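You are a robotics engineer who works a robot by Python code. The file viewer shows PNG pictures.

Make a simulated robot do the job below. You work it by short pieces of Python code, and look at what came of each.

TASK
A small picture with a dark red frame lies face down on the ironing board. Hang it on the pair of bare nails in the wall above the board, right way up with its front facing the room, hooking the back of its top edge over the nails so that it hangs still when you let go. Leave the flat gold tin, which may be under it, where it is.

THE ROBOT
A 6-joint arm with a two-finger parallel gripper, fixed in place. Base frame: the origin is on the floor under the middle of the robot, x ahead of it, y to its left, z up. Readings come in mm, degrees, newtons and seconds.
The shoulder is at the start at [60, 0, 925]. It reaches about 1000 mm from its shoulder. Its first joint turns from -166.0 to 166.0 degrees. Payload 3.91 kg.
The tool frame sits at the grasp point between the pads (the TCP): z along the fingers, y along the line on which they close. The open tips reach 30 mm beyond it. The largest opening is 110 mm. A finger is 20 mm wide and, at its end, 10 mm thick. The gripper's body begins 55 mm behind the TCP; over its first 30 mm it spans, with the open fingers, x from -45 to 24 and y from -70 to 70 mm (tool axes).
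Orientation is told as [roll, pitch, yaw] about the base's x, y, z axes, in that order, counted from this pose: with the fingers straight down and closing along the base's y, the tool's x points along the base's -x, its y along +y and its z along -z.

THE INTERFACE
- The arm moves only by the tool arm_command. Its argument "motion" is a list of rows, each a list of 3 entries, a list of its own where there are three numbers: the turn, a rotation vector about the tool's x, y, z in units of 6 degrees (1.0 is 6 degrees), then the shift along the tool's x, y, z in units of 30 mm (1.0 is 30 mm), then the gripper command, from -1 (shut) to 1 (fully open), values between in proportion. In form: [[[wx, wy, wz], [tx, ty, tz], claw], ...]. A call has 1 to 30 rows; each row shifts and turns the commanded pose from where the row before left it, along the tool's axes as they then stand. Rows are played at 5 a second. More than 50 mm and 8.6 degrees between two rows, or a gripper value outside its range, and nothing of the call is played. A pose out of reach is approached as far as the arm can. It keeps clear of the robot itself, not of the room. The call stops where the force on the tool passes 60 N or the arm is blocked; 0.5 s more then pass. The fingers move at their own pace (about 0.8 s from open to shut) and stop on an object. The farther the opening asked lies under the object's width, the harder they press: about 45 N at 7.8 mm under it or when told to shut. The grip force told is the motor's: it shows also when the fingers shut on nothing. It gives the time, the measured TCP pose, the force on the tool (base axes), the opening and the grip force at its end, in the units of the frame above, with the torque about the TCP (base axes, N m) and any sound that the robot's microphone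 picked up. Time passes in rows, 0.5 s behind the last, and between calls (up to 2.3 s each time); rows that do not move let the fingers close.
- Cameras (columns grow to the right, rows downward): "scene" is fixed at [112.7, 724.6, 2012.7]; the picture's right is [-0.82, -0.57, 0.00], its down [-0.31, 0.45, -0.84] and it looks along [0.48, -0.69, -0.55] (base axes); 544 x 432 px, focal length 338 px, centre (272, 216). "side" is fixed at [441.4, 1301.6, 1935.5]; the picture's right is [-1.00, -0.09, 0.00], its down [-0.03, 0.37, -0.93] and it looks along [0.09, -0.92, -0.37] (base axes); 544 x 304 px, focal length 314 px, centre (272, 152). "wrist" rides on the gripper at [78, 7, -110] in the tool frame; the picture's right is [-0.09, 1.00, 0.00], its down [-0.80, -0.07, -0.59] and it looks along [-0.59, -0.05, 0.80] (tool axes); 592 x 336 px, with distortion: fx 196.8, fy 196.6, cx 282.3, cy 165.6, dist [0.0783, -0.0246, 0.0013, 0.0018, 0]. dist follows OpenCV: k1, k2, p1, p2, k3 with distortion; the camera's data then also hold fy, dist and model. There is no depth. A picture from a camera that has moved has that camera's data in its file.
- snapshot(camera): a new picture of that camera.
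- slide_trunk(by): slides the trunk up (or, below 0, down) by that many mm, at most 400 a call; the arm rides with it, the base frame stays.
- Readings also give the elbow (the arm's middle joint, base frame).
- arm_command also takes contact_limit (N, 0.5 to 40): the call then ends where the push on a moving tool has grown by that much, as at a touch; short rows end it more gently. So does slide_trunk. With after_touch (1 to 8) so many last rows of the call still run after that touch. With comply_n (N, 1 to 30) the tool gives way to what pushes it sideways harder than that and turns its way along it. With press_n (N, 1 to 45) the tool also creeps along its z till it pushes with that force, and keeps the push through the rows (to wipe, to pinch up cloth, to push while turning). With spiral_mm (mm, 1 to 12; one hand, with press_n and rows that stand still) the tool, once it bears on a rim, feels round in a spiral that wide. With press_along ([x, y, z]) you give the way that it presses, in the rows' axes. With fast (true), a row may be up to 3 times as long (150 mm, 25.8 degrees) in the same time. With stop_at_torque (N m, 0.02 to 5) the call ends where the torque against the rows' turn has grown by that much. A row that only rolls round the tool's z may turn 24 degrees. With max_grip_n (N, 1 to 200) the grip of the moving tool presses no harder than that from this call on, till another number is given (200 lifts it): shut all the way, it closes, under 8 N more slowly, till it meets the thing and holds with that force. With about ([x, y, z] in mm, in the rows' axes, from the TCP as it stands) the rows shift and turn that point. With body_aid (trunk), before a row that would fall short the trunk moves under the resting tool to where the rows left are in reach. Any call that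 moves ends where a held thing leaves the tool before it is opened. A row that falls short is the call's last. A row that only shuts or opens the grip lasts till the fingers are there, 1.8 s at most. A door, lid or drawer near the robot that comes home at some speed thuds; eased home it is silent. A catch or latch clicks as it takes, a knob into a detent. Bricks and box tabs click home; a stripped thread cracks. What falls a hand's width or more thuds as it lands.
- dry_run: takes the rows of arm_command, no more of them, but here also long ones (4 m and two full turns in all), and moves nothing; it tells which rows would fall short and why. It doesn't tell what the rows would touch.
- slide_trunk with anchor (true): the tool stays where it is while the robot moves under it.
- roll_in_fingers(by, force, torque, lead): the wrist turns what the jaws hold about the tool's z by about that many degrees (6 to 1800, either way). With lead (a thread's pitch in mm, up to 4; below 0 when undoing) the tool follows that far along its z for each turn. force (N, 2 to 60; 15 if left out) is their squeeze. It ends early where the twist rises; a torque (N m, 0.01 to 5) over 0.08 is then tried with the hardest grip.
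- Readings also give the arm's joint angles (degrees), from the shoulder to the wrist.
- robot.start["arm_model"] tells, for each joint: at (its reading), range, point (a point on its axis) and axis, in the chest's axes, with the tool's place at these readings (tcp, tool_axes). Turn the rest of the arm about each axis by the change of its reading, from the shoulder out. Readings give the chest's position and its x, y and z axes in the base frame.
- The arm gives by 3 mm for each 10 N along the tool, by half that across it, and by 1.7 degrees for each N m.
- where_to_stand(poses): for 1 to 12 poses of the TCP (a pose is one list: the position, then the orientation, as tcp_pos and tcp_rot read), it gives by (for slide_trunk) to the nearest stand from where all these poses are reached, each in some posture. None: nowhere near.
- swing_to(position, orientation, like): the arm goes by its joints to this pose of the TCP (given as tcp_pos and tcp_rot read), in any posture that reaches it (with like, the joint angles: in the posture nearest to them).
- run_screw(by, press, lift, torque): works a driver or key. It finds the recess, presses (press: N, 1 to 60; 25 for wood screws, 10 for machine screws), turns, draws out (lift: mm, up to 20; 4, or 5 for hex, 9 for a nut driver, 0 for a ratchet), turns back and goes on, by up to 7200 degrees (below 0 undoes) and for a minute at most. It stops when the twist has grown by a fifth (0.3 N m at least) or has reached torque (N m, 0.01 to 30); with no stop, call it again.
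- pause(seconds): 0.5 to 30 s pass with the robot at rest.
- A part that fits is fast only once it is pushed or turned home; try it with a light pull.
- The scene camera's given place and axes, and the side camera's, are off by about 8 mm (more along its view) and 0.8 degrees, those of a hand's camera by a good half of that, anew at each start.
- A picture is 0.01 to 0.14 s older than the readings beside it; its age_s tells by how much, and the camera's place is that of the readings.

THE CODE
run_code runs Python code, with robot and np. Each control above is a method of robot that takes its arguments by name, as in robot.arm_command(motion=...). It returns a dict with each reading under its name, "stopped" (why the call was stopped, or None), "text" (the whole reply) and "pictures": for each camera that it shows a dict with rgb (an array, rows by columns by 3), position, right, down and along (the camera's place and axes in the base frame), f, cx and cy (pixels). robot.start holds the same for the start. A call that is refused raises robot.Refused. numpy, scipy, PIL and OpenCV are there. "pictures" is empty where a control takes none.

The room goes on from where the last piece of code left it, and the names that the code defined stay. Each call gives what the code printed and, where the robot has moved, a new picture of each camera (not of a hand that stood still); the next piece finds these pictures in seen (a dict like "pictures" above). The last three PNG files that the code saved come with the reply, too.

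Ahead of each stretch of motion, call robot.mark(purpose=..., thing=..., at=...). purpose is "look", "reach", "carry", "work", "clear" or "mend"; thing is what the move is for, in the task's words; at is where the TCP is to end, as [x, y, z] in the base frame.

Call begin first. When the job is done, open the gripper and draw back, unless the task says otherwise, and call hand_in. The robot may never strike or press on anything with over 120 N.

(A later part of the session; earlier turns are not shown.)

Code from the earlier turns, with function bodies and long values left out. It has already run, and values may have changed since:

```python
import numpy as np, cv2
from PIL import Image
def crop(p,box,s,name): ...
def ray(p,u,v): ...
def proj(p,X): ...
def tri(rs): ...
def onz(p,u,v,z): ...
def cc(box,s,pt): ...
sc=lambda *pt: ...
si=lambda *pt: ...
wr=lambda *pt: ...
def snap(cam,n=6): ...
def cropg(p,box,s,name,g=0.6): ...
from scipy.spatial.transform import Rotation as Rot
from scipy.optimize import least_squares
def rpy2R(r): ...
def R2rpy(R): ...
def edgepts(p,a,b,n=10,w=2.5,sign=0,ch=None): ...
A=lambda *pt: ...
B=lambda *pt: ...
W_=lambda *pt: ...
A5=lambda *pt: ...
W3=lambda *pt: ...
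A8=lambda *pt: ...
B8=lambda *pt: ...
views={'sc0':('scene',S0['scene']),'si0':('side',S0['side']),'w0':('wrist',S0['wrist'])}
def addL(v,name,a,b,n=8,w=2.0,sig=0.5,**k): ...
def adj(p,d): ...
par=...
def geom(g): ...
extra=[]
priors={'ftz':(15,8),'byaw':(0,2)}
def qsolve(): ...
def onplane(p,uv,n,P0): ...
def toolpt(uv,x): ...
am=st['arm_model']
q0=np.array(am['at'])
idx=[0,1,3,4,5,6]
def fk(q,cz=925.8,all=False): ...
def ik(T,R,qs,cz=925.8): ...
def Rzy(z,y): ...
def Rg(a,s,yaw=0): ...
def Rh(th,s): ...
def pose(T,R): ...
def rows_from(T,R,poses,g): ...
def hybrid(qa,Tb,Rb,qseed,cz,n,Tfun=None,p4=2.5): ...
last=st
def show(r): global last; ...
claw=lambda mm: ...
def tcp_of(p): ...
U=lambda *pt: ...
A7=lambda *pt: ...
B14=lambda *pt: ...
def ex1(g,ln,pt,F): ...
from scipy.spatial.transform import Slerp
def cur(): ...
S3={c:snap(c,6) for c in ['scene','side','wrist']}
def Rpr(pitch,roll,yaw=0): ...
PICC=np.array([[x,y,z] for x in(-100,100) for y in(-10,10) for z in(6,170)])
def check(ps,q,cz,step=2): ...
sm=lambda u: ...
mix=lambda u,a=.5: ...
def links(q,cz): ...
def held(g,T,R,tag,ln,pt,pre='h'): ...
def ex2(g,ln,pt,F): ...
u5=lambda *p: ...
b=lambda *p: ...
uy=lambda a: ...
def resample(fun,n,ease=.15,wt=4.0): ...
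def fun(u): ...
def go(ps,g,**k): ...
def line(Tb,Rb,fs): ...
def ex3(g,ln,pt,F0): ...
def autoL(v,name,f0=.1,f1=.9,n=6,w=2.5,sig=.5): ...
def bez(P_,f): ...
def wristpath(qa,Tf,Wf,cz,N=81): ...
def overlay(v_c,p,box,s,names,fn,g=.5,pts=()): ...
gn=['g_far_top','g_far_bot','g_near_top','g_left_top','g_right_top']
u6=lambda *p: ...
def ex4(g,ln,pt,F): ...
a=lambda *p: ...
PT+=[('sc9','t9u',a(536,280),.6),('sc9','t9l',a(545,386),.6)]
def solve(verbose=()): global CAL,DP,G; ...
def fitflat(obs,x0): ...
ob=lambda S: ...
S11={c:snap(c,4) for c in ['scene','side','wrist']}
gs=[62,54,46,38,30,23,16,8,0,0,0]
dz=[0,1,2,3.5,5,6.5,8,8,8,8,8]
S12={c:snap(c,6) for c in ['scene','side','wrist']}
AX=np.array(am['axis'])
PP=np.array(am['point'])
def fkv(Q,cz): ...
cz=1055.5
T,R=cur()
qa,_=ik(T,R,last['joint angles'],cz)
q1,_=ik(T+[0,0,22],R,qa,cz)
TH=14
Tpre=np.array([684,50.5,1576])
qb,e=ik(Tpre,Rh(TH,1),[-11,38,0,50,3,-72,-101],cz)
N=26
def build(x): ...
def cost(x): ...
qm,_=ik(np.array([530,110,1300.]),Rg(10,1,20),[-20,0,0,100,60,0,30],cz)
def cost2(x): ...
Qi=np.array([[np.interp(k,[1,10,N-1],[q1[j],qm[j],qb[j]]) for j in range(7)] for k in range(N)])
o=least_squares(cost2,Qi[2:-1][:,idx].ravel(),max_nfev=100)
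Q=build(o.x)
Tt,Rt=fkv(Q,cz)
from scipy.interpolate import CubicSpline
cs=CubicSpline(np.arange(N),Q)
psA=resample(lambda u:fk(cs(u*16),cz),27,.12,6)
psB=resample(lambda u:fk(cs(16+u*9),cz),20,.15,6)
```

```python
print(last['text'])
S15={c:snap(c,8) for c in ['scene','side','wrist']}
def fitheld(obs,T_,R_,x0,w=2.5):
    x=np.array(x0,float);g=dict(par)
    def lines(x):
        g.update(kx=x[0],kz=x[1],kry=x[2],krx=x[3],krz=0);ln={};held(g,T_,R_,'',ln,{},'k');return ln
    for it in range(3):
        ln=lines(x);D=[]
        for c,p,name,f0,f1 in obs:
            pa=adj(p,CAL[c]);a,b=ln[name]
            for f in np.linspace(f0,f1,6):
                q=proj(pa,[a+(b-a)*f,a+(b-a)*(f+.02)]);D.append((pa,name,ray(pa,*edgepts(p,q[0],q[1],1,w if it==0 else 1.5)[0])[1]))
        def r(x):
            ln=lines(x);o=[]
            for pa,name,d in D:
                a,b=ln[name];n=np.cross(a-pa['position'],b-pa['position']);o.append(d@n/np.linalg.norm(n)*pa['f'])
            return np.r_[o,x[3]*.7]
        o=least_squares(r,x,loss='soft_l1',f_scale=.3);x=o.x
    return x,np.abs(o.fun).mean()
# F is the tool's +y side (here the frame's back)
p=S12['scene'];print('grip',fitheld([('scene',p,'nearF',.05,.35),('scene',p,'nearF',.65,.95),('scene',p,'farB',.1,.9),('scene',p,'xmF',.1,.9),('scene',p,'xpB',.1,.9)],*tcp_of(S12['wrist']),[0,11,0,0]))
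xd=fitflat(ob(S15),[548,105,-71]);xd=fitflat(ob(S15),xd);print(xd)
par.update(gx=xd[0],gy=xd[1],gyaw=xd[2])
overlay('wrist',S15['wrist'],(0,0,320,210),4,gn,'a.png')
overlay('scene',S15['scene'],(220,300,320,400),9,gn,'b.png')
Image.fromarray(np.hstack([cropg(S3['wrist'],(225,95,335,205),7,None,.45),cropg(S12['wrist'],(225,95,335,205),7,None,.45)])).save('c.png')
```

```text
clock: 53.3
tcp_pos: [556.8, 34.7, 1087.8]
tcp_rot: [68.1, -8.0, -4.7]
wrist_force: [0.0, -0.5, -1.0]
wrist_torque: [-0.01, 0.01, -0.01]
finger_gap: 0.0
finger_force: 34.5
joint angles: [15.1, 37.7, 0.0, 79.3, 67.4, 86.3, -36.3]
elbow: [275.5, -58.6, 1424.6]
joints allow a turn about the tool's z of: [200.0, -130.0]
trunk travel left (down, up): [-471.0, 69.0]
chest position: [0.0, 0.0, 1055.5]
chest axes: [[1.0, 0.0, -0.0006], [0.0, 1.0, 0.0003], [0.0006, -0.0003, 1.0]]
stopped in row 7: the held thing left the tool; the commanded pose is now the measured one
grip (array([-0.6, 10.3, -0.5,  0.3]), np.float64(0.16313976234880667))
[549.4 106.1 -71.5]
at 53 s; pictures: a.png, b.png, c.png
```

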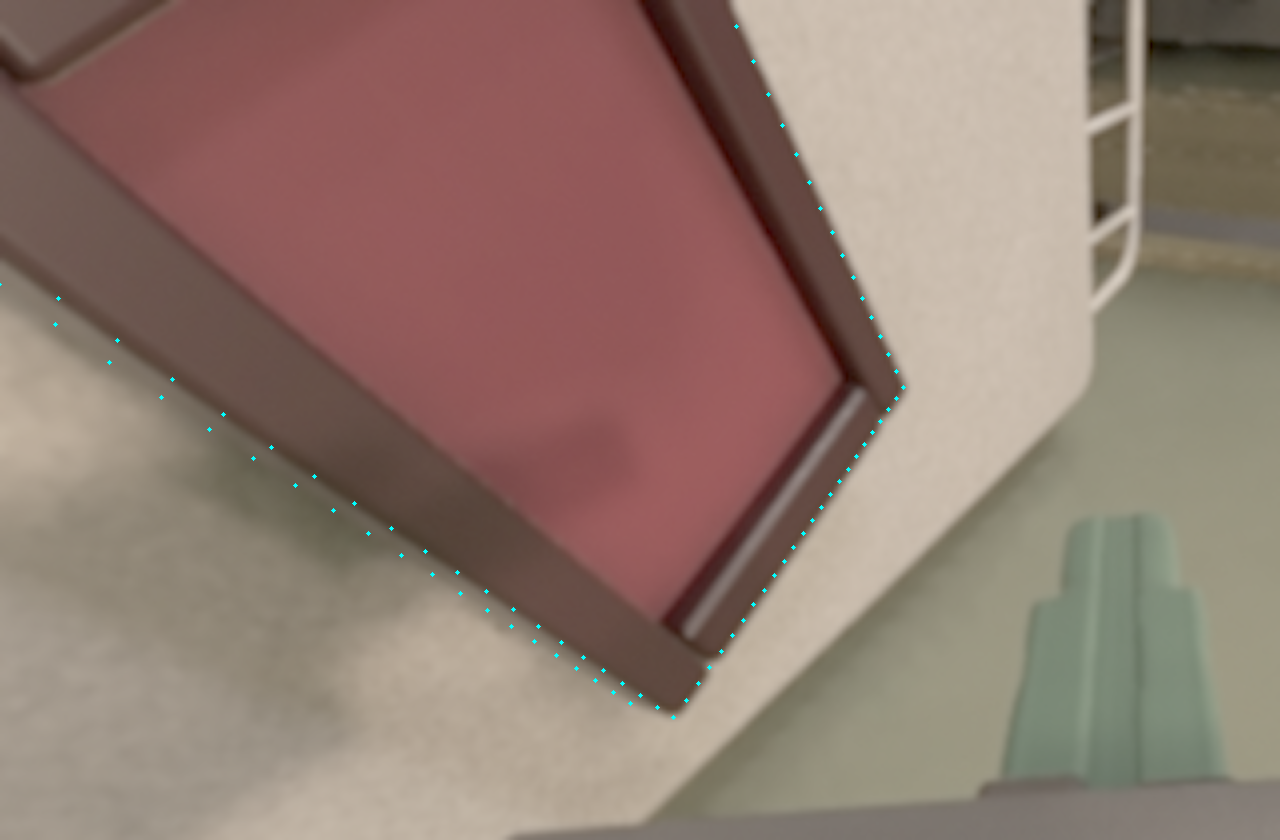

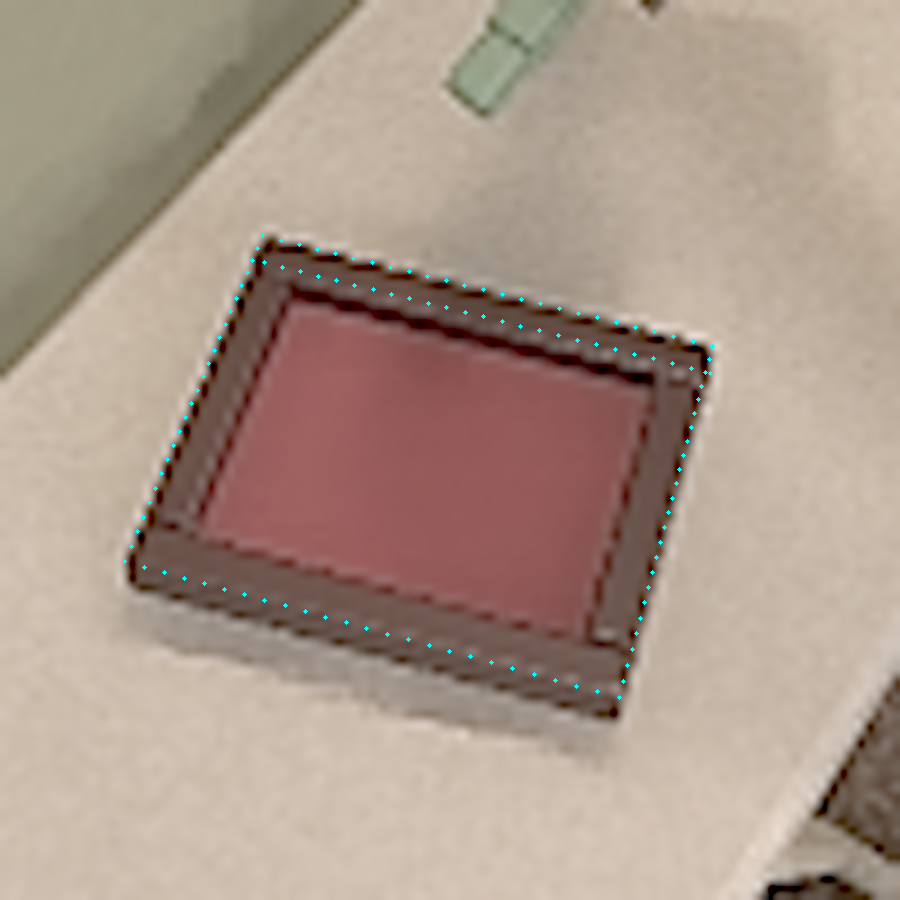

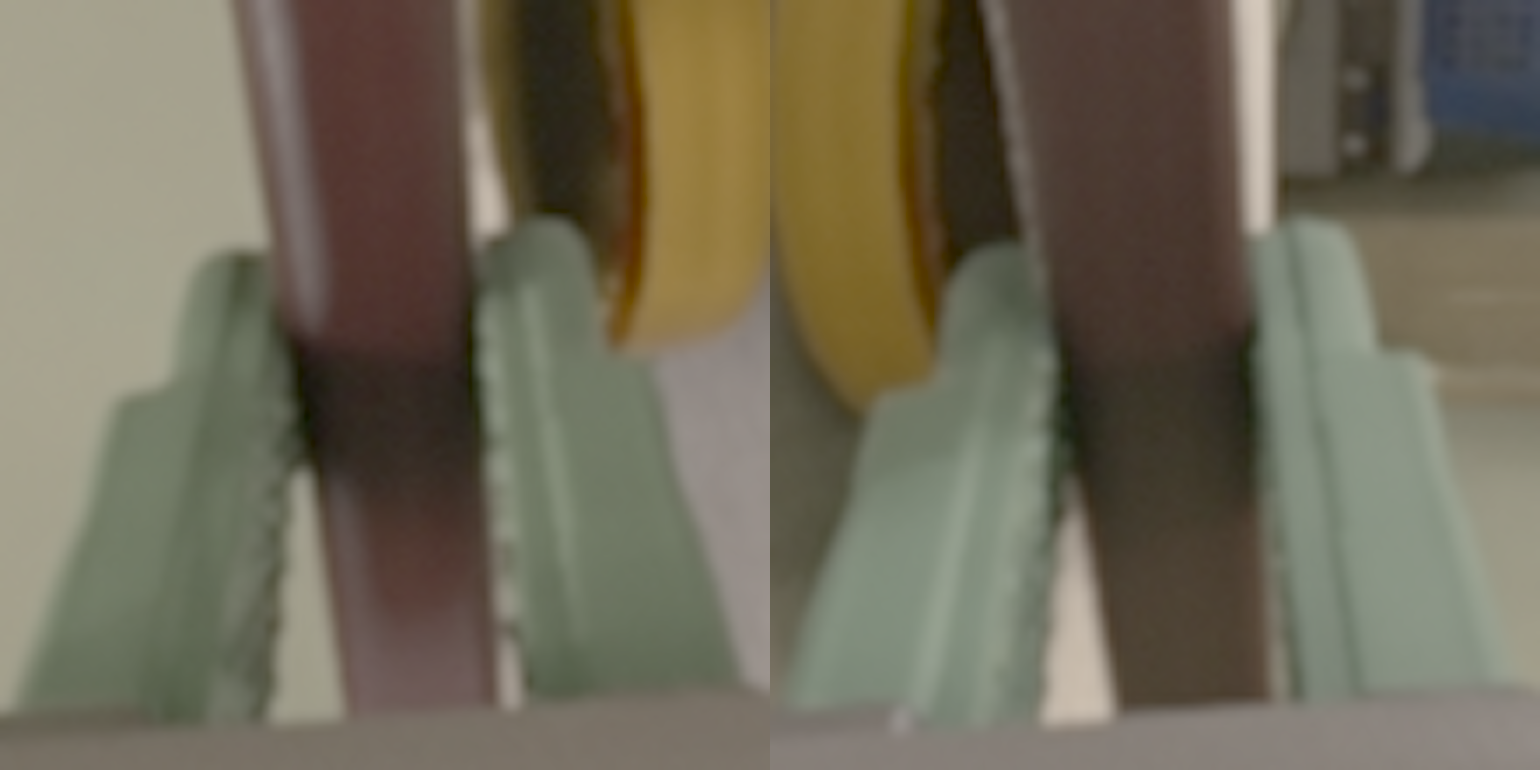

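```python
YW=xd[2]+180;PC=np.array([xd[0],xd[1],0]);u_=uy(YW);Rq=Rg(10.5,1,YW)
T,R=cur();Tb=PC-112*u_+[0,0,938];sl=Slerp([0,1],Rot.from_matrix([R,Rq]))
ps=[(bez([T,Tb+[0,0,90]-3*u_,Tb+[0,0,40]-2*u_,Tb],f),sl(min(1,f/.85)).as_matrix()) for f in mix(np.linspace(0,1,13)[1:],.8)]
q=last['joint angles']
for T_,R_ in ps:
    q,e=ik(T_,R_,q,cz);tip=T_+R_@[0,-40,30];print(q,round(e,1),'tip out %.0f z %.0f'%((PC-tip)[:2]@u_[:2]-81,tip[2]))
robot.mark(purpose='mend',thing='picture',at=(PC-77*u_+[0,0,930]).tolist())
go(ps,claw(70))
T,R=cur()
go([(T+[0,0,-d],R) for d in (2,3.6,4.8,5.6,6.3,7,7.6,8.2,8.8,9.4,10,10.6,11.2,11.8)],claw(70),contact_limit=2)
```

```text
[ 15.4  39.3   0.   78.1  67.3  87.4 -36.6] 0.0 tip out -18 z 1035
[ 15.9  41.7   0.   76.3  66.8  89.5 -37.2] 0.0 tip out -12 z 1024
[ 16.3  44.9   0.   73.8  66.1  92.2 -37.9] 0.0 tip out -5 z 1010
[ 16.6  48.5   0.   70.9  65.3  95.3 -38.6] 0.0 tip out 2 z 994
[ 16.7  52.3   0.   67.8  64.4  98.6 -39.3] 0.0 tip out 7 z 976
[ 16.6  56.    0.   64.8  63.6 101.9 -39.8] 0.0 tip out 10 z 959
[ 16.3  59.4   0.   61.9  62.8 105.1 -40.3] 0.0 tip out 11 z 943
[ 15.9  62.6   0.   59.3  62.1 108.1 -40.6] 0.0 tip out 11 z 928
[ 15.4  65.2   0.   56.9  61.6 110.7 -40.9] 0.0 tip out 10 z 915
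[ 15.2  66.6   0.   56.2  61.2 111.1 -41.5] 0.0 tip out 9 z 905
[ 15.2  67.4   0.   56.1  61.1 110.7 -42.1] 0.0 tip out 9 z 897
[ 15.2  67.8   0.   56.   61.  110.6 -42.3] 0.0 tip out 9 z 893
3.8 every row is in reach
{'stopped': None, 'clock': 56.1, 'tcp_pos': [584.8, -1.4, 936.8], 'tcp_rot': [79.4, 0.0, 18.5], 'wrist_force': [-0.2, -0.2, 0.0], 'wrist_torque': [0.03, 0.0, -0.01], 'finger_gap': 70.4, 'finger_force': 0.1, 'joint angles': [15.1, 67.5, 0.0, 56.5, 60.8, 110.3, -42.7], "joints allow a turn about the tool's z of": [210.0, -130.0], 'chest position': [1.3, -0.1, 1055.0]}
now [586.4  -1.3 936.5] [79.3 -0.1 18.4]
0.0 every row is in reach
{'stopped': "stopped in row 11: the force on the tool changed by as much as was asked; the commanded pose now lies on the row's line, as far along as the tool got", 'clock': 58.8, 'tcp_pos': [584.2, -1.6, 930.4], 'tcp_rot': [79.4, 0.0, 18.5], 'wrist_force': [1.0, -0.7, 0.5], 'wrist_torque': [0.02, -0.01, 0.03], 'finger_gap': 70.4, 'finger_force': 0.1, 'joint angles': [15.2, 68.3, 0.0, 56.4, 60.6, 110.0, -43.3], "joints allow a turn about the tool's z of": [210.0, -120.0], 'chest position': [1.3, -0.1, 1054.9], 'stopped in row 11': "the force on the tool changed by as much as was asked; the commanded pose now lies on the row's line, as far along as the tool got"}
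now [585.6  -1.5 928.5] [79.3 -0.1 18.3]
at 59 s; pictures: scene, wrist, side
```

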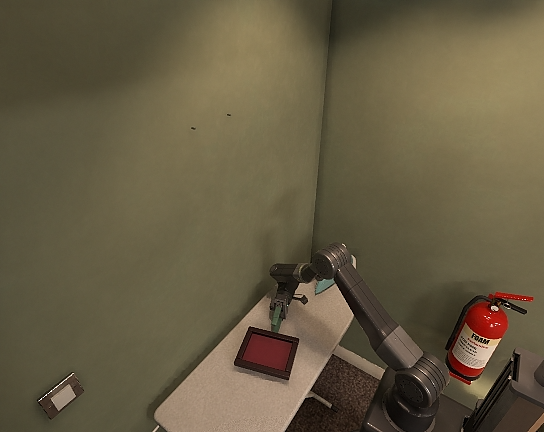

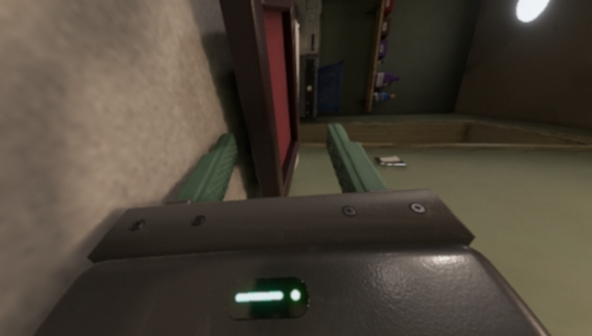

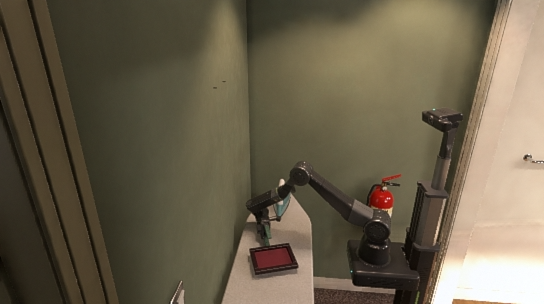

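```python
T,R=cur();d0=(PC-T)[:2]@u_[:2];print(d0,(PC-T)[:2]@uy(YW+90)[:2])
D=d0-76.5
go([(T+u_*D*f+[0,0,.5],R) for f in (.04,.18,.36,.54,.7,.84,.94,1)],claw(70),contact_limit=7)
S16={c:snap(c,4) for c in ['scene','side','wrist']}
xe=fitflat(ob(S16),xd);xe=fitflat(ob(S16),xe);print(xe,(xe-xd)[:2]@u_[:2],'TCP to centre',(xe[:2]-cur()[0][:2])@u_[:2],(xe[:2]-cur()[0][:2])@uy(YW+90)[:2])
Image.fromarray(np.hstack([cropg(S11['wrist'],(150,100,290,230),6,None,.5),cropg(S16['wrist'],(150,100,290,230),6,None,.5)])).save('a.png')
```

```text
113.55307842883018 0.2762847674067886
0.0 every row is in reach
{'stopped': None, 'clock': 61.0, 'tcp_pos': [573.3, 32.2, 930.5], 'tcp_rot': [79.4, 0.0, 18.5], 'wrist_force': [0.4, 1.1, -0.3], 'wrist_torque': [0.01, -0.01, 0.02], 'finger_gap': 70.4, 'finger_force': 0.0, 'joint angles': [12.4, 66.5, 0.0, 60.8, 61.9, 106.7, -44.6], "joints allow a turn about the tool's z of": [210.0, -120.0], 'chest position': [1.2, -0.0, 1055.0]}
now [573.2  34.2 928.6] [79.4 -0.1 18.3]
[549.3 106.  -71.5] -0.01897395362986612 TCP to centre 75.67017603077579 -0.12669877287250772
at 61 s; pictures: scene, wrist, side, a.png
```

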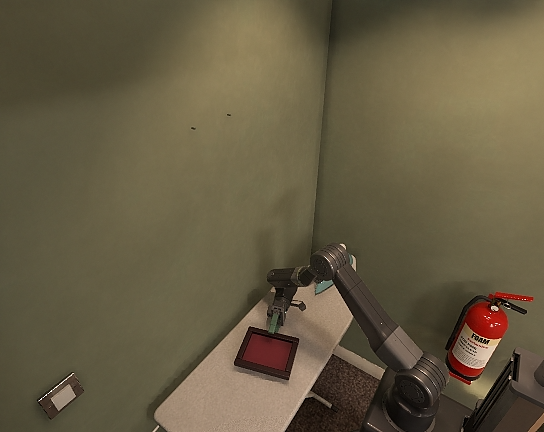

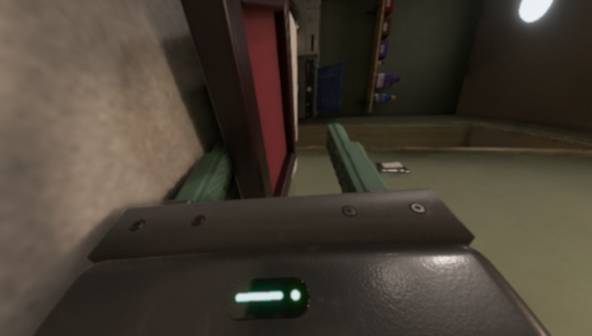

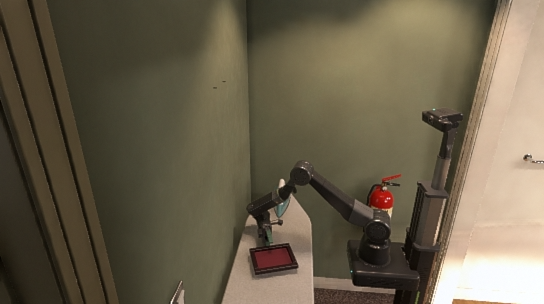

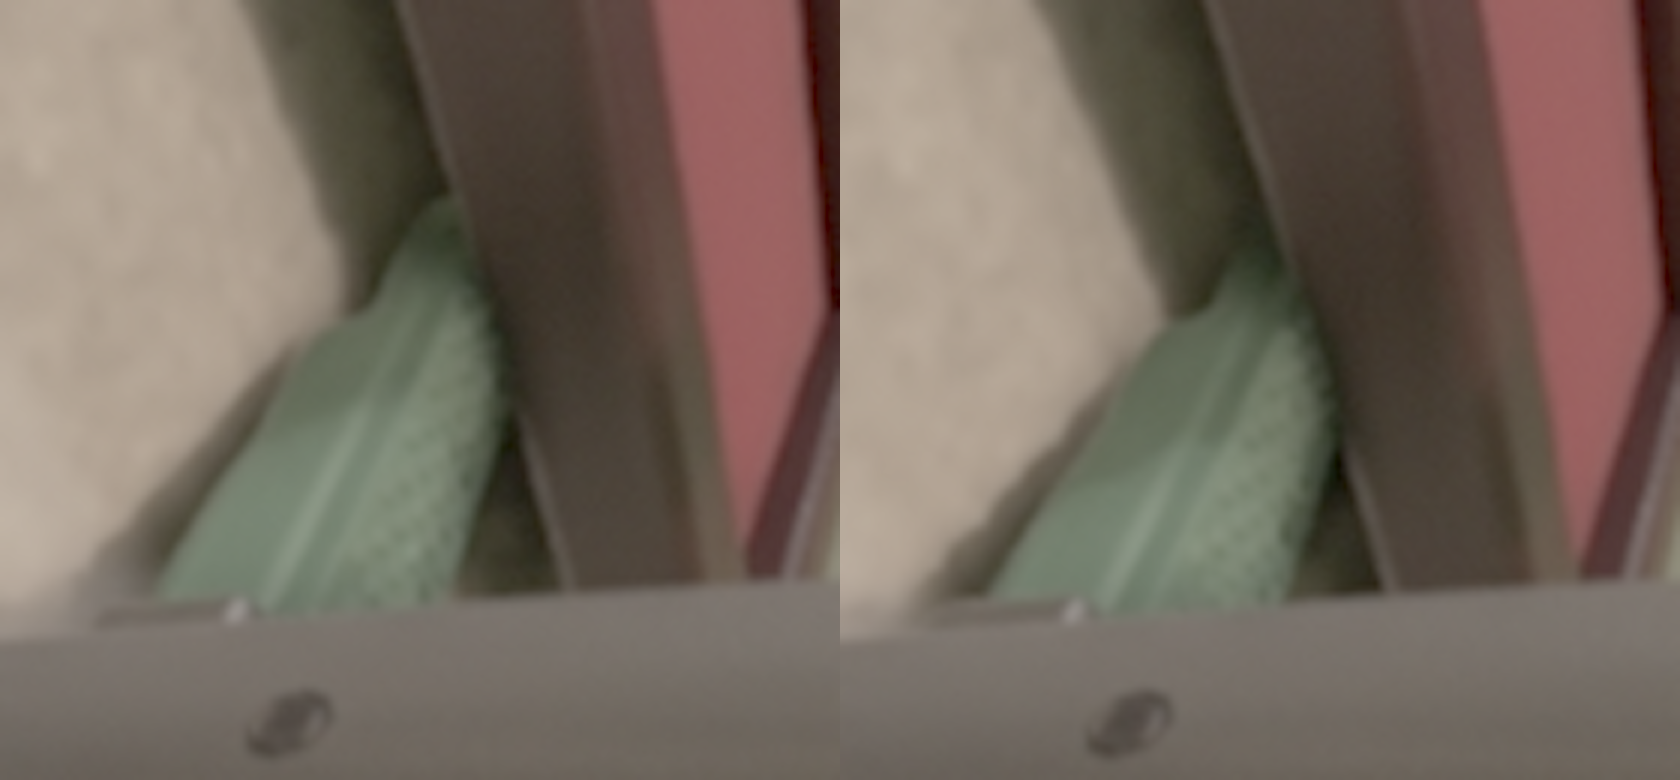

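```python
T,R=cur()
gs=[62,54,46,38,30,23,16,8,0,0,0,0];dz=[0,1,2,3,4,5,6,6,6,6,6,6]
robot.mark(purpose='mend',thing='picture',at=(T+[0,0,6]).tolist())
go([(T+[0,0,d],R) for d in dz],[claw(g) for g in gs])
S17={c:snap(c,6) for c in ['scene','side','wrist']}
p=S17['scene'];H17=fitheld([('scene',p,'nearF',.05,.35),('scene',p,'nearF',.65,.95),('scene',p,'farB',.1,.9),('scene',p,'xmF',.1,.9),('scene',p,'xpB',.1,.9)],*tcp_of(S17['wrist']),[0,4,0,0]);print('grip',H17)
T,R=cur()
qa,_=ik(T,R,last['joint angles'],cz);q1,_=ik(T+[0,0,22],R,qa,cz)
Tpre=np.array([688,50.5,1582]);qb,e=ik(Tpre,Rh(TH,1),qb,cz)
o=least_squares(cost2,Q[2:-1][:,idx].ravel(),max_nfev=60);Q=build(o.x);cs=CubicSpline(np.arange(N),Q)
def resample2(fun,n,e0,e1,wt):
    us=np.linspace(0,1,401);P_=[fun(u) for u in us]
    ds=[np.hypot(np.linalg.norm(b[0]-a[0])/wt,np.degrees(Rot.from_matrix(a[1].T@b[1]).magnitude())) for a,b in zip(P_,P_[1:])]
    s=np.r_[0,np.cumsum(ds)];k=np.arange(n)+1;v=np.minimum(1,np.minimum(k/e0,(n+1-k)/e1));c=np.cumsum(v)/v.sum()*s[-1]
    return [fun(u) for u in np.interp(c,s,us)]
psA=resample2(lambda u:fk(cs(u*13),cz),30,7,5,2.8);psB=resample2(lambda u:fk(cs(13+u*12),cz),28,5,5,3)
for pp,s0 in((psA,(T,R)),(psB,psA[-1])):
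    rw=rows_from(*s0,pp,-1);print([round(np.linalg.norm(r[1])*30) for r in rw]);print([round(np.linalg.norm(r[0])*6,1).item() for r in rw])
```

```text
0.0 every row is in reach
{'stopped': None, 'clock': 63.9, 'tcp_pos': [573.3, 33.5, 936.1], 'tcp_rot': [79.1, 0.3, 18.4], 'wrist_force': [-0.2, -0.4, -1.7], 'mean force': [0.18, 0.2, -1.9], 'wrist_torque': [-0.15, -0.05, 0.04], 'finger_gap': 20.7, 'finger_force': 44.6, 'joint angles': [12.3, 65.7, 0.0, 61.1, 61.7, 106.7, -43.9], "joints allow a turn about the tool's z of": [210.0, -120.0], 'chest position': [1.4, -0.0, 1054.9]}
now [573.7  34.2 935.2] [79.1  0.2 18.3]
grip (array([0.2, 1.3, 0.5, 0.4]), np.float64(0.16605402634435998))
[3, 6, 9, 12, 14, 17, 19, 18, 18, 18, 18, 17, 17, 17, 17, 17, 16, 16, 16, 16, 15, 15, 15, 15, 15, 15, 11, 8, 6, 3]
[0.4, 0.3, 0.4, 1.3, 2.2, 3.1, 4.0, 4.2, 4.4, 4.5, 4.6, 4.7, 4.8, 4.9, 4.9, 5.0, 5.1, 5.2, 5.3, 5.4, 5.5, 5.6, 5.6, 5.7, 5.8, 5.8, 4.7, 3.6, 2.4, 1.2]
[3, 6, 8, 11, 13, 12, 12, 12, 11, 11, 11, 11, 12, 12, 12, 13, 13, 13, 14, 14, 15, 15, 15, 15, 12, 9, 6, 3]
[1.2, 2.5, 3.8, 5.1, 6.5, 6.6, 6.7, 6.8, 6.8, 6.9, 6.9, 6.8, 6.8, 6.7, 6.6, 6.6, 6.5, 6.4, 6.3, 6.2, 6.1, 6.0, 6.0, 6.0, 4.8, 3.7, 2.5, 1.2]
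at 64 s; pictures: scene, wrist, side
```

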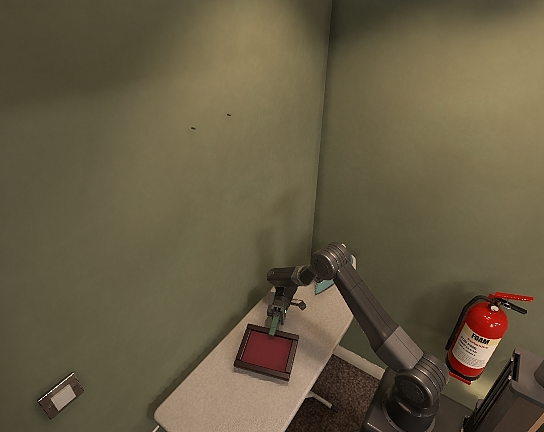

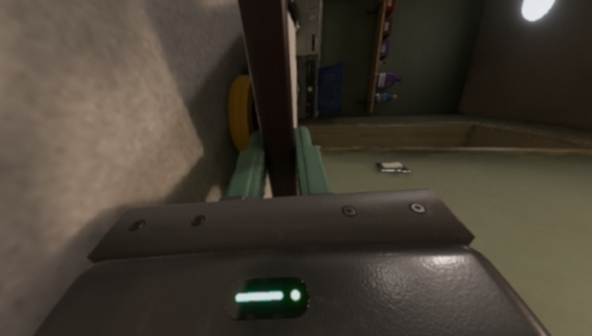

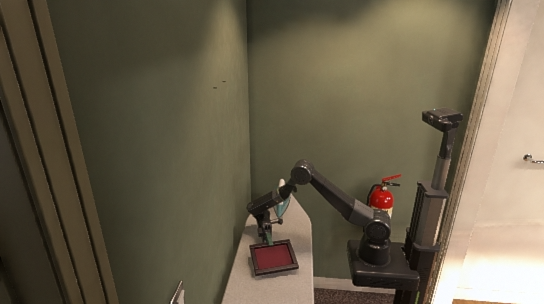

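```python
robot.mark(purpose='carry',thing='picture',at=Tpre.tolist())
if go(psA,-1) and last['stopped'] is None and np.abs(np.array(last['joint angles'])-Q[13]).max()<6 and 19<last['finger_gap']<22:
    S13={c:snap(c,3) for c in ['scene','side','wrist']}
    go(psB,-1)
    S14={c:snap(c,8) for c in ['scene','side','wrist']}
    cropg(S14['scene'],(170,95,290,215),9,'a.png',0.6)
    cropg(S14['side'],(195,60,275,140),13,'b.png',0.6)
    cropg(S14['wrist'],(200,0,420,210),5,'c.png',0.6)
```

```text
5.8 every row is in reach
{'stopped': None, 'clock': 70.8, 'tcp_pos': [510.6, 79.3, 1345.4], 'tcp_rot': [97.7, -36.6, -99.2], 'wrist_force': [-0.8, -0.3, -2.3], 'wrist_torque': [0.0, 0.12, 0.04], 'finger_gap': 20.7, 'finger_force': 44.5, 'joint angles': [-26.6, -3.9, 0.0, 101.7, 66.5, -34.0, -12.9], "joints allow a turn about the tool's z of": [180.0, -160.0], 'chest position': [0.5, -1.8, 1056.2]}
now [ 509.6   77.5 1345.7] [ 97.8 -36.6 -99.2]
6.9 every row is in reach
{'stopped': None, 'clock': 77.4, 'tcp_pos': [688.9, 51.2, 1581.6], 'tcp_rot': [-166.0, -0.3, 90.3], 'wrist_force': [-0.1, 0.1, -1.6], 'wrist_torque': [0.01, 0.05, -0.01], 'finger_gap': 20.7, 'finger_force': 45.2, 'joint angles': [-11.6, 36.3, 0.0, 52.9, 3.0, -75.5, -101.7], "joints allow a turn about the tool's z of": [270.0, -70.0], 'chest position': [2.1, 0.5, 1055.3]}
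now [ 689.    51.7 1581.3] [-165.8   -0.1   90.3]
at 77 s; pictures: scene, wrist, side, a.png, b.png, c.png
```

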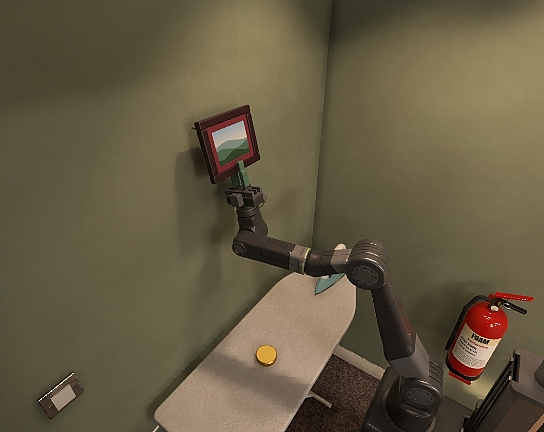

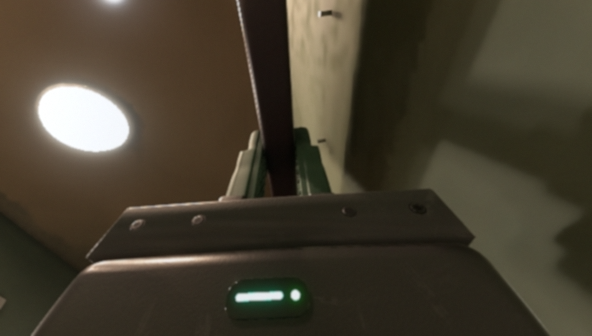

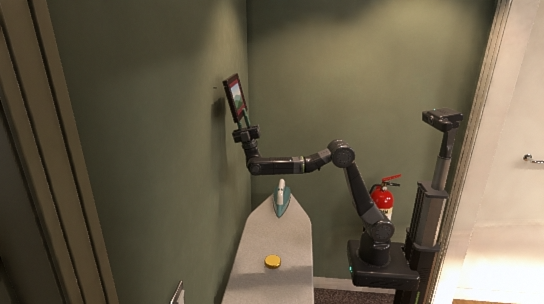

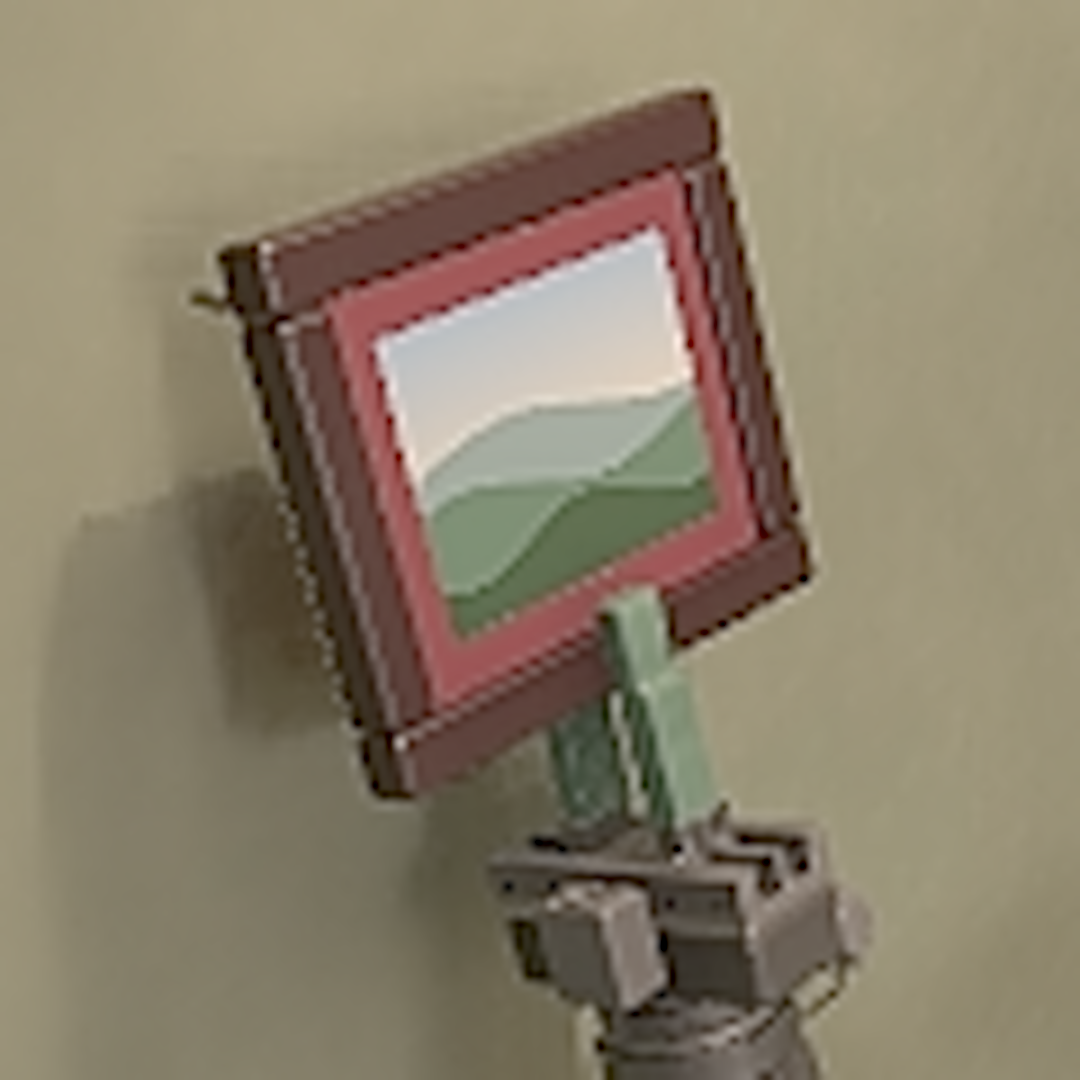

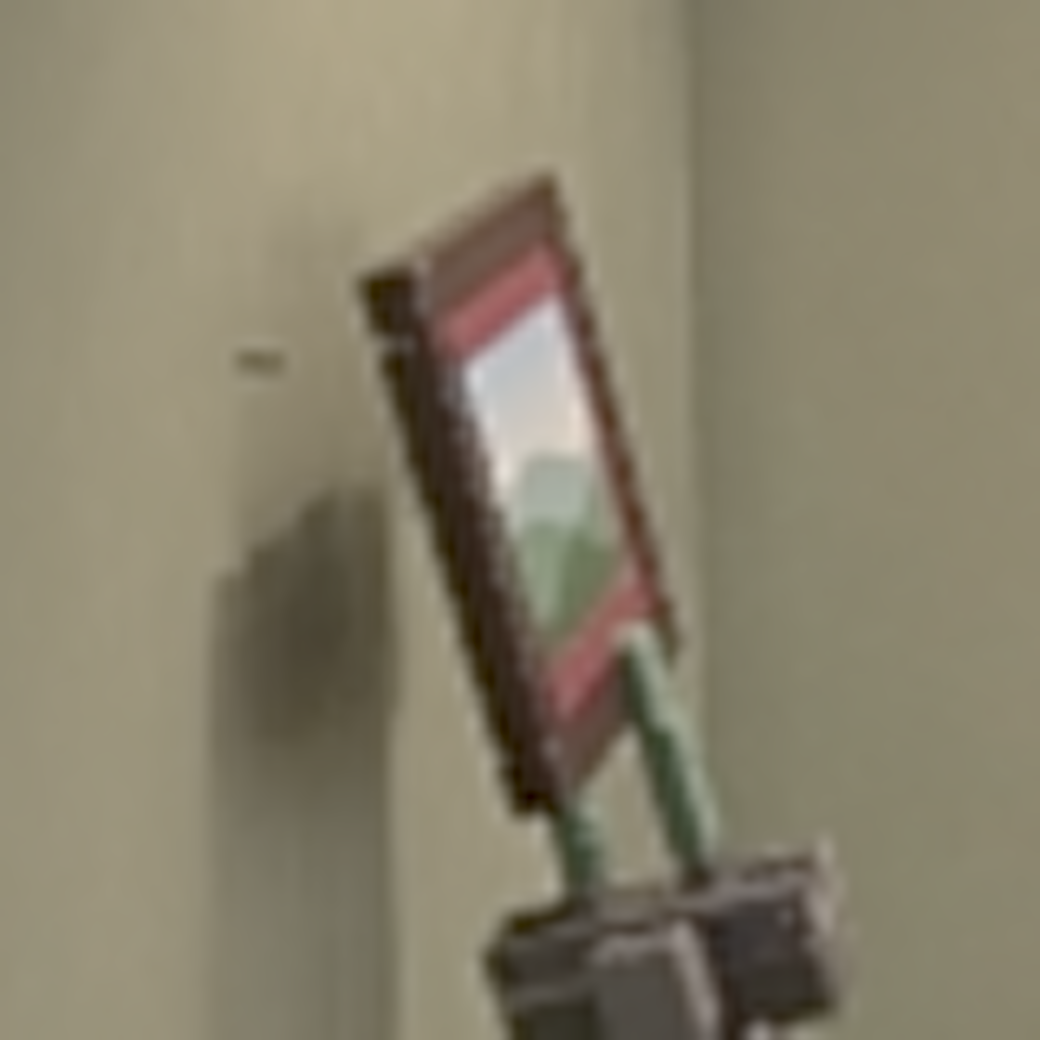

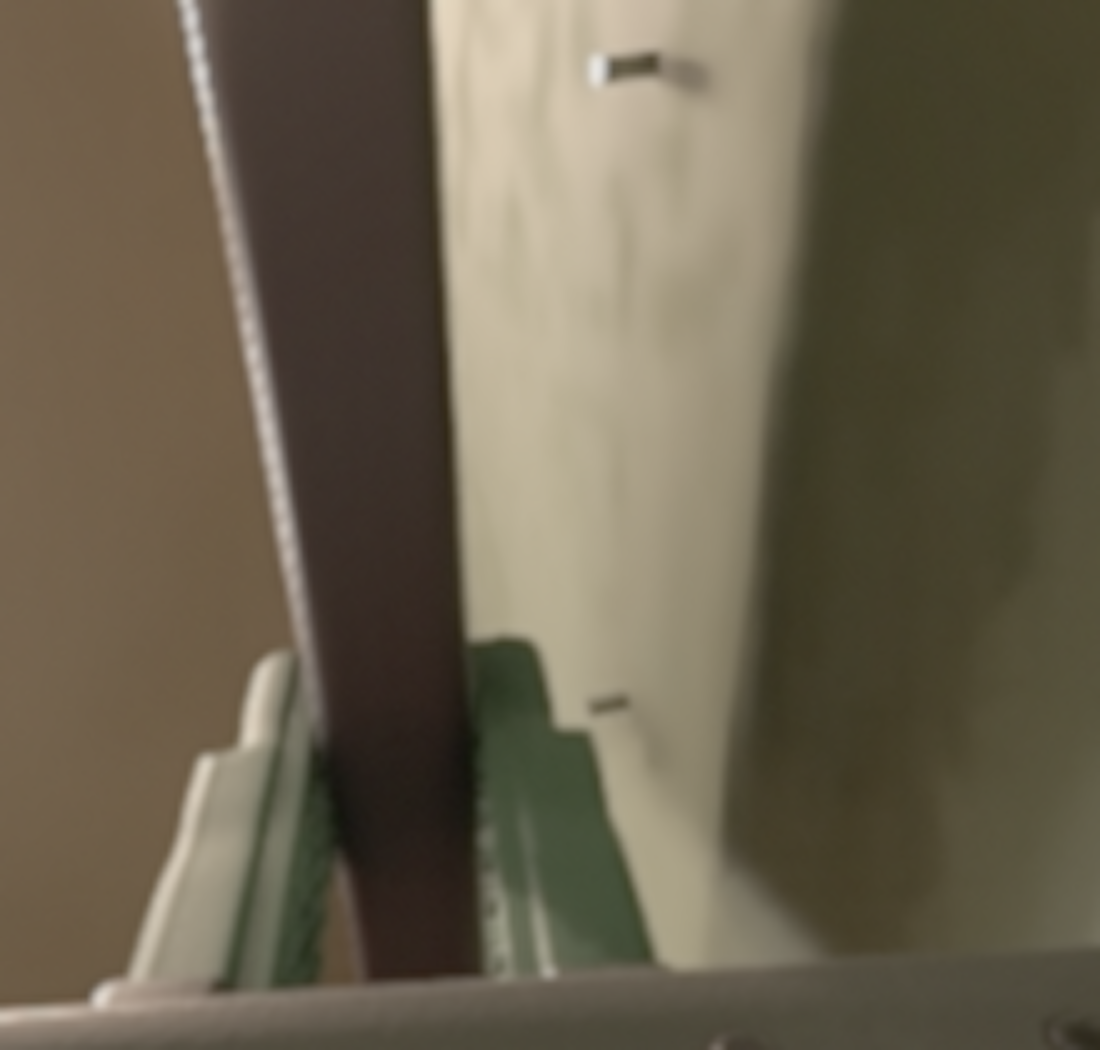

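```python
T14,R14=tcp_of(S14['wrist'])
par.update(gx=G['gx'],gy=G['gy'],gyaw=G['gyaw'])
views.update(w14=('wrist',S14['wrist']),sc14=('scene',S14['scene']),si14=('side',S14['side']))
par.update(kx=.2,kz=1.3,kry=.5,krx=0,krz=0);priors.update(krx=(0,.6),krz=(0,.5),kx=(0.2,1.5),kz=(1.5,1.5),kry=(.3,1))
def ex5(g,ln,pt,F): held(g,T14,R14,'k14',ln,pt,'k')
extra.append(ex5)
a=lambda *p:cc((170,95),9,p);b=lambda *p:cc((195,60),13,p)
addL('sc14','k14farF',a(270,226),a(660,90));addL('sc14','k14xmF',a(240,345),a(365,780));addL('sc14','k14xpB',a(718,120),a(810,555));addL('sc14','k14nearB',a(700,642),a(800,588),n=4);addL('sc14','k14nearB',a(430,790),a(520,740),n=4,ch=[0,1,0])
addL('si14','k14xmF',b(380,370),b(505,790));addL('si14','k14xpB',b(560,200),b(675,620));addL('si14','k14farF',b(430,232),b(520,180),n=3,sig=.8)
PT+=[('w14','n2w',u5(661,64),.5),('w14','n2t',u5(597,69),.5),('w14','n1w',u5(628,701),.5),('w14','n1t',u5(588,708),.5),('sc14','k14tipB',a(630,594),.6),('si14','k14tipB',b(634,628),.6)]
solve(('w14','sc14','si14'))
ln,pt=geom(G)
Rk=Rot.from_euler('xyz',[G['krx'],G['kry'],G['krz']],degrees=True).as_matrix()
for n_ in('n1w','n1t','n2w','n2t'): print(n_,Rk.T@(R14.T@(np.array(pt[n_])-T14)-[G['kx'],0,G['kz']]))
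print(ln['k14farF'])
cropg(S14['wrist'],(305,0,350,30),24,'a.png',0.8)
overlay('scene',S14['scene'],(170,95,290,215),9,[k for k in ln if k[:3]=='k14'],'b.png',.6,['n1w','n1t','n2w','n2t'])
```

```text
sc14 k14farF [-0.3 -0.3 -0.2 -0.1 -0.2 -0.1 -0.1 -0.1]
sc14 k14xmF [-0.  -0.1 -0.2  0.1  0.1  0.1  0.  -0.2]
sc14 k14xpB [ 0.3  0.1  0.2  0.1  0.   0.  -0.   0. ]
sc14 k14nearB [0.  0.2 0.  0.1]
sc14 k14nearB [-0.2  0.8  0.4  0.1]
si14 k14xmF [ 0.1  0.2  0.1 -0.   0.1  0.   0.  -0.1]
si14 k14xpB [ 0.4  0.5 -1.7 -1.8 -1.8 -1.8  0.2 -1.7]
si14 k14farF [ 0.  -0.1  0.9]
w14 n2w [-0.  -0.5]
w14 n2t [0.  0.4]
w14 n1w [ 0.2 -0.3]
w14 n1t [-0.5  0.4]
sc14 k14tipB [-0.5 -0.5]
si14 k14tipB [-0.5 -0. ]
{'w0': [0.0, 0.0, 0.0, 0.1, -0.0, -0.4], 'w1': [0.1, 0.1, 0.0, 0.8, -0.4, -0.8], 'w3': [-0.0, -0.0, 0.0, -0.0, -0.0, -0.0], 'w4': [-0.0, 0.0, -0.0, 0.0, -0.0, -0.0], 'w7': [-0.0, -0.1, -0.1, 0.3, 0.2, -0.3], 'w8': [-0.0, 0.0, 0.0, 0.1, 0.2, 0.0], 'w9': [-0.1, 0.2, 0.1, 0.7, 0.6, -0.3], 'w14': [0.0, -0.1, -0.0, -0.5, 0.0, -0.0]}
{'scene': [-0.52, 0.21, 0.09, 11.24, 3.05, 0.1], 'side': [-0.14, -0.13, -0.3, 1.66, 2.0, 10.15], 'wrist': [-0.05, 0.13, 0.17, 0.7, -0.04, 5.31]}
{'fx': '550.5±0.8', 'fy': '113.8±0.8', 'fz': '916.5±0.7', 'fyaw': '0.2±0.3', 'FW': '200.4±0.7', 'FH': '162.2±0.7', 'FT': '18.2±0.3', 'bz': '881.6±1.6', 'bn': '359.4±0.9', 'bf': '736.0±1.6', 'byaw': '0.0±0.2', 'cy': '-648.5±6.8', 'wx': '780.1±1.2', 'n1': '121.3±1.5', 'n2': '-21.0±1.1', 'nz': '1708.5±1.5', 'nl': '13.4±0.7', 'ix': '551.4±3.2', 'iy': '-259.3±4.5', 'ftx': '405.0±3.6', 'fty': '-306.6±4.9', 'ftz': '15.9±7.8', 'nup': '-0.3±1.0', 'RW': '21.2±0.8', 'RD': '10.5±0.5', 'hx': '2.6±0.7', 'hz': '11.1±0.8', 'hry': '-0.6±0.3', 'hrx': '-0.5±0.5', 'hrz': '0.5±0.3', 'tx': '549.5±2.3', 'ty': '114.4±4.2', 'tz': '901.7±5.6', 'gx':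 '551.9±0.8', 'gy': '104.1±0.8', 'gyaw': '-71.2±0.4', 'kx': '0.1±1.1', 'kz': '-0.5±1.3', 'kry': '0.7±0.4', 'krx': '0.0±0.5', 'krz': '0.4±0.4'}
n1w [-70.6  58.  145.3]
n1t [-70.8  45.1 141.6]
n2w [ 71.7  56.3 146.9]
n2t [ 71.6  43.3 143.3]
(array([ 736.5,  150.1, 1737.3]), array([ 738.4,  -50.3, 1734.5]))
at 77 s; pictures: a.png, b.png
```

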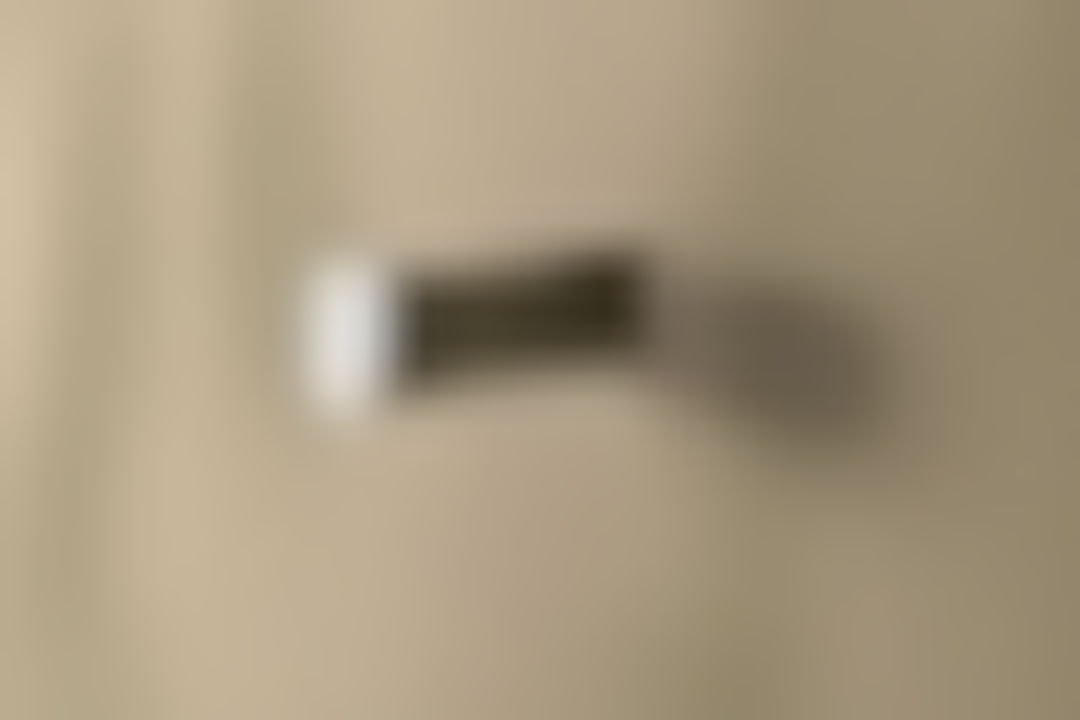

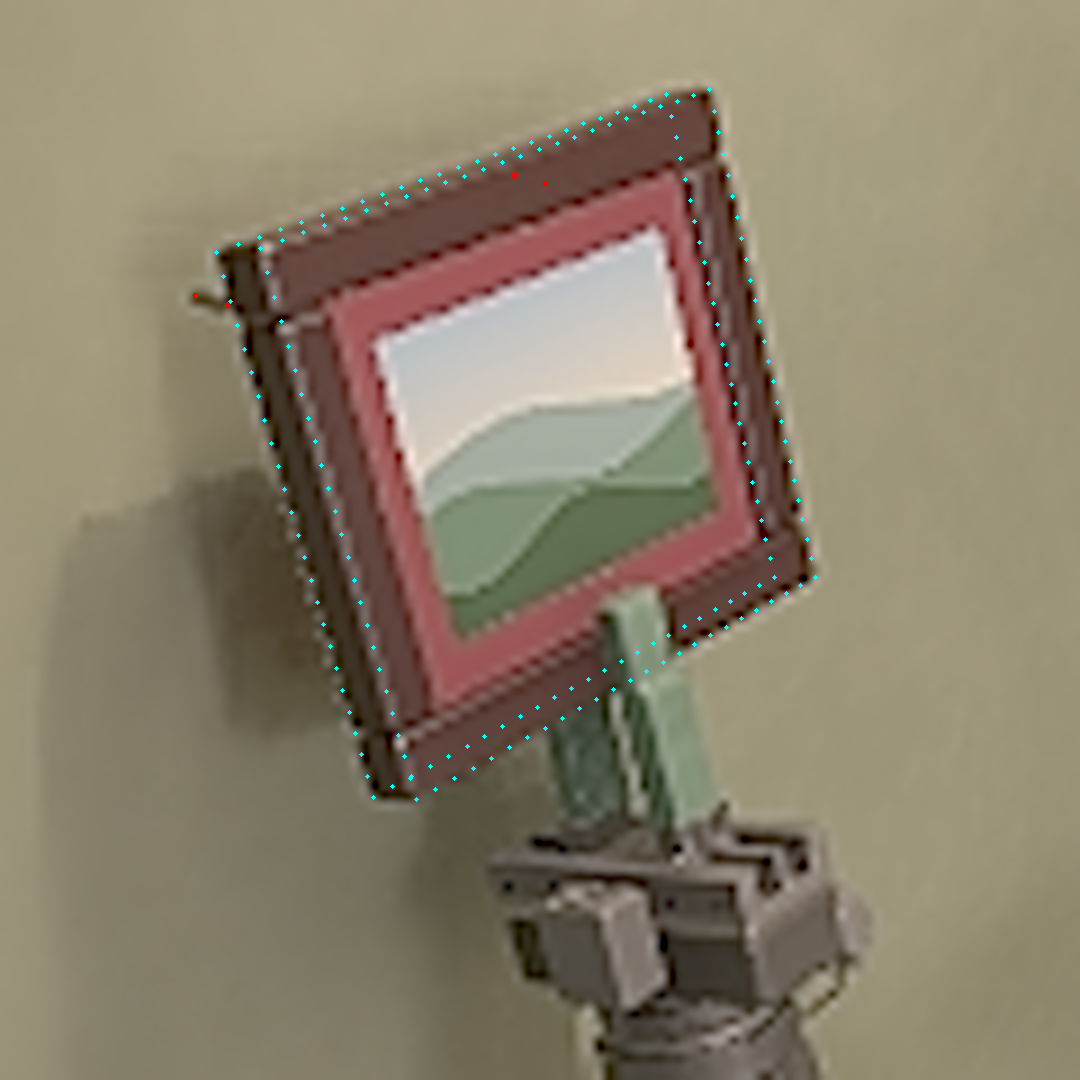

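```python
T,R=cur()
Rk2=Rot.from_euler('xyz',[0,.55,.2],degrees=True).as_matrix();Rhang=Rh(14,1)@Rk2.T
yc=50.2-(Rhang@(np.array([G['kx'],0,0])+Rk@[0,10,141]))[1];print(yc)
sl=Slerp([0,1],Rot.from_matrix([R,Rhang]))
xs=[692,696,700.5,705,709.5,714,718,721.5,724,726,727.3,728.3,729.2,730,730.8,731.6,732.4,733.2]
ps=[(np.array([x,T[1]+(yc-T[1])*min(1,(i+1)/5),T[2]+(1587-T[2])*min(1,(i+1)/5)]),sl(min(1,(i+1)/5)).as_matrix()) for i,x in enumerate(xs)]
robot.mark(purpose='carry',thing='picture',at=[731,float(yc),1577])
go(ps,-1,contact_limit=1.8)
S18={c:snap(c,6) for c in ['scene','side','wrist']}
cropg(S18['scene'],(165,95,285,215),8,'a.png',0.6)
cropg(S18['side'],(190,60,270,150),12,'b.png',0.6)
cropg(S18['wrist'],(220,0,480,260),4,'c.png',0.45)
```

```text
50.53470169132345
0.2 every row is in reach
{'stopped': "stopped in row 18: the force on the tool changed by as much as was asked; the commanded pose now lies on the row's line, as far along as the tool got", 'clock': 81.8, 'tcp_pos': [732.2, 52.8, 1588.1], 'tcp_rot': [-166.5, 0.7, 90.1], 'wrist_force': [-0.6, -0.4, -1.8], 'wrist_torque': [0.01, -0.11, 0.03], 'finger_gap': 20.7, 'finger_force': 44.5, 'joint angles': [-10.5, 43.0, 0.0, 41.1, 1.8, -70.8, -100.9], "joints allow a turn about the tool's z of": [270.0, -70.0], 'chest position': [2.2, 0.5, 1055.4], 'stopped in row 18': "the force on the tool changed by as much as was asked; the commanded pose now lies on the row's line, as far along as the tool got"}
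now [ 731.1   52.1 1586.7] [-166.5    0.9   90.1]
at 82 s; pictures: scene, wrist, side, a.png, b.png, c.png
```

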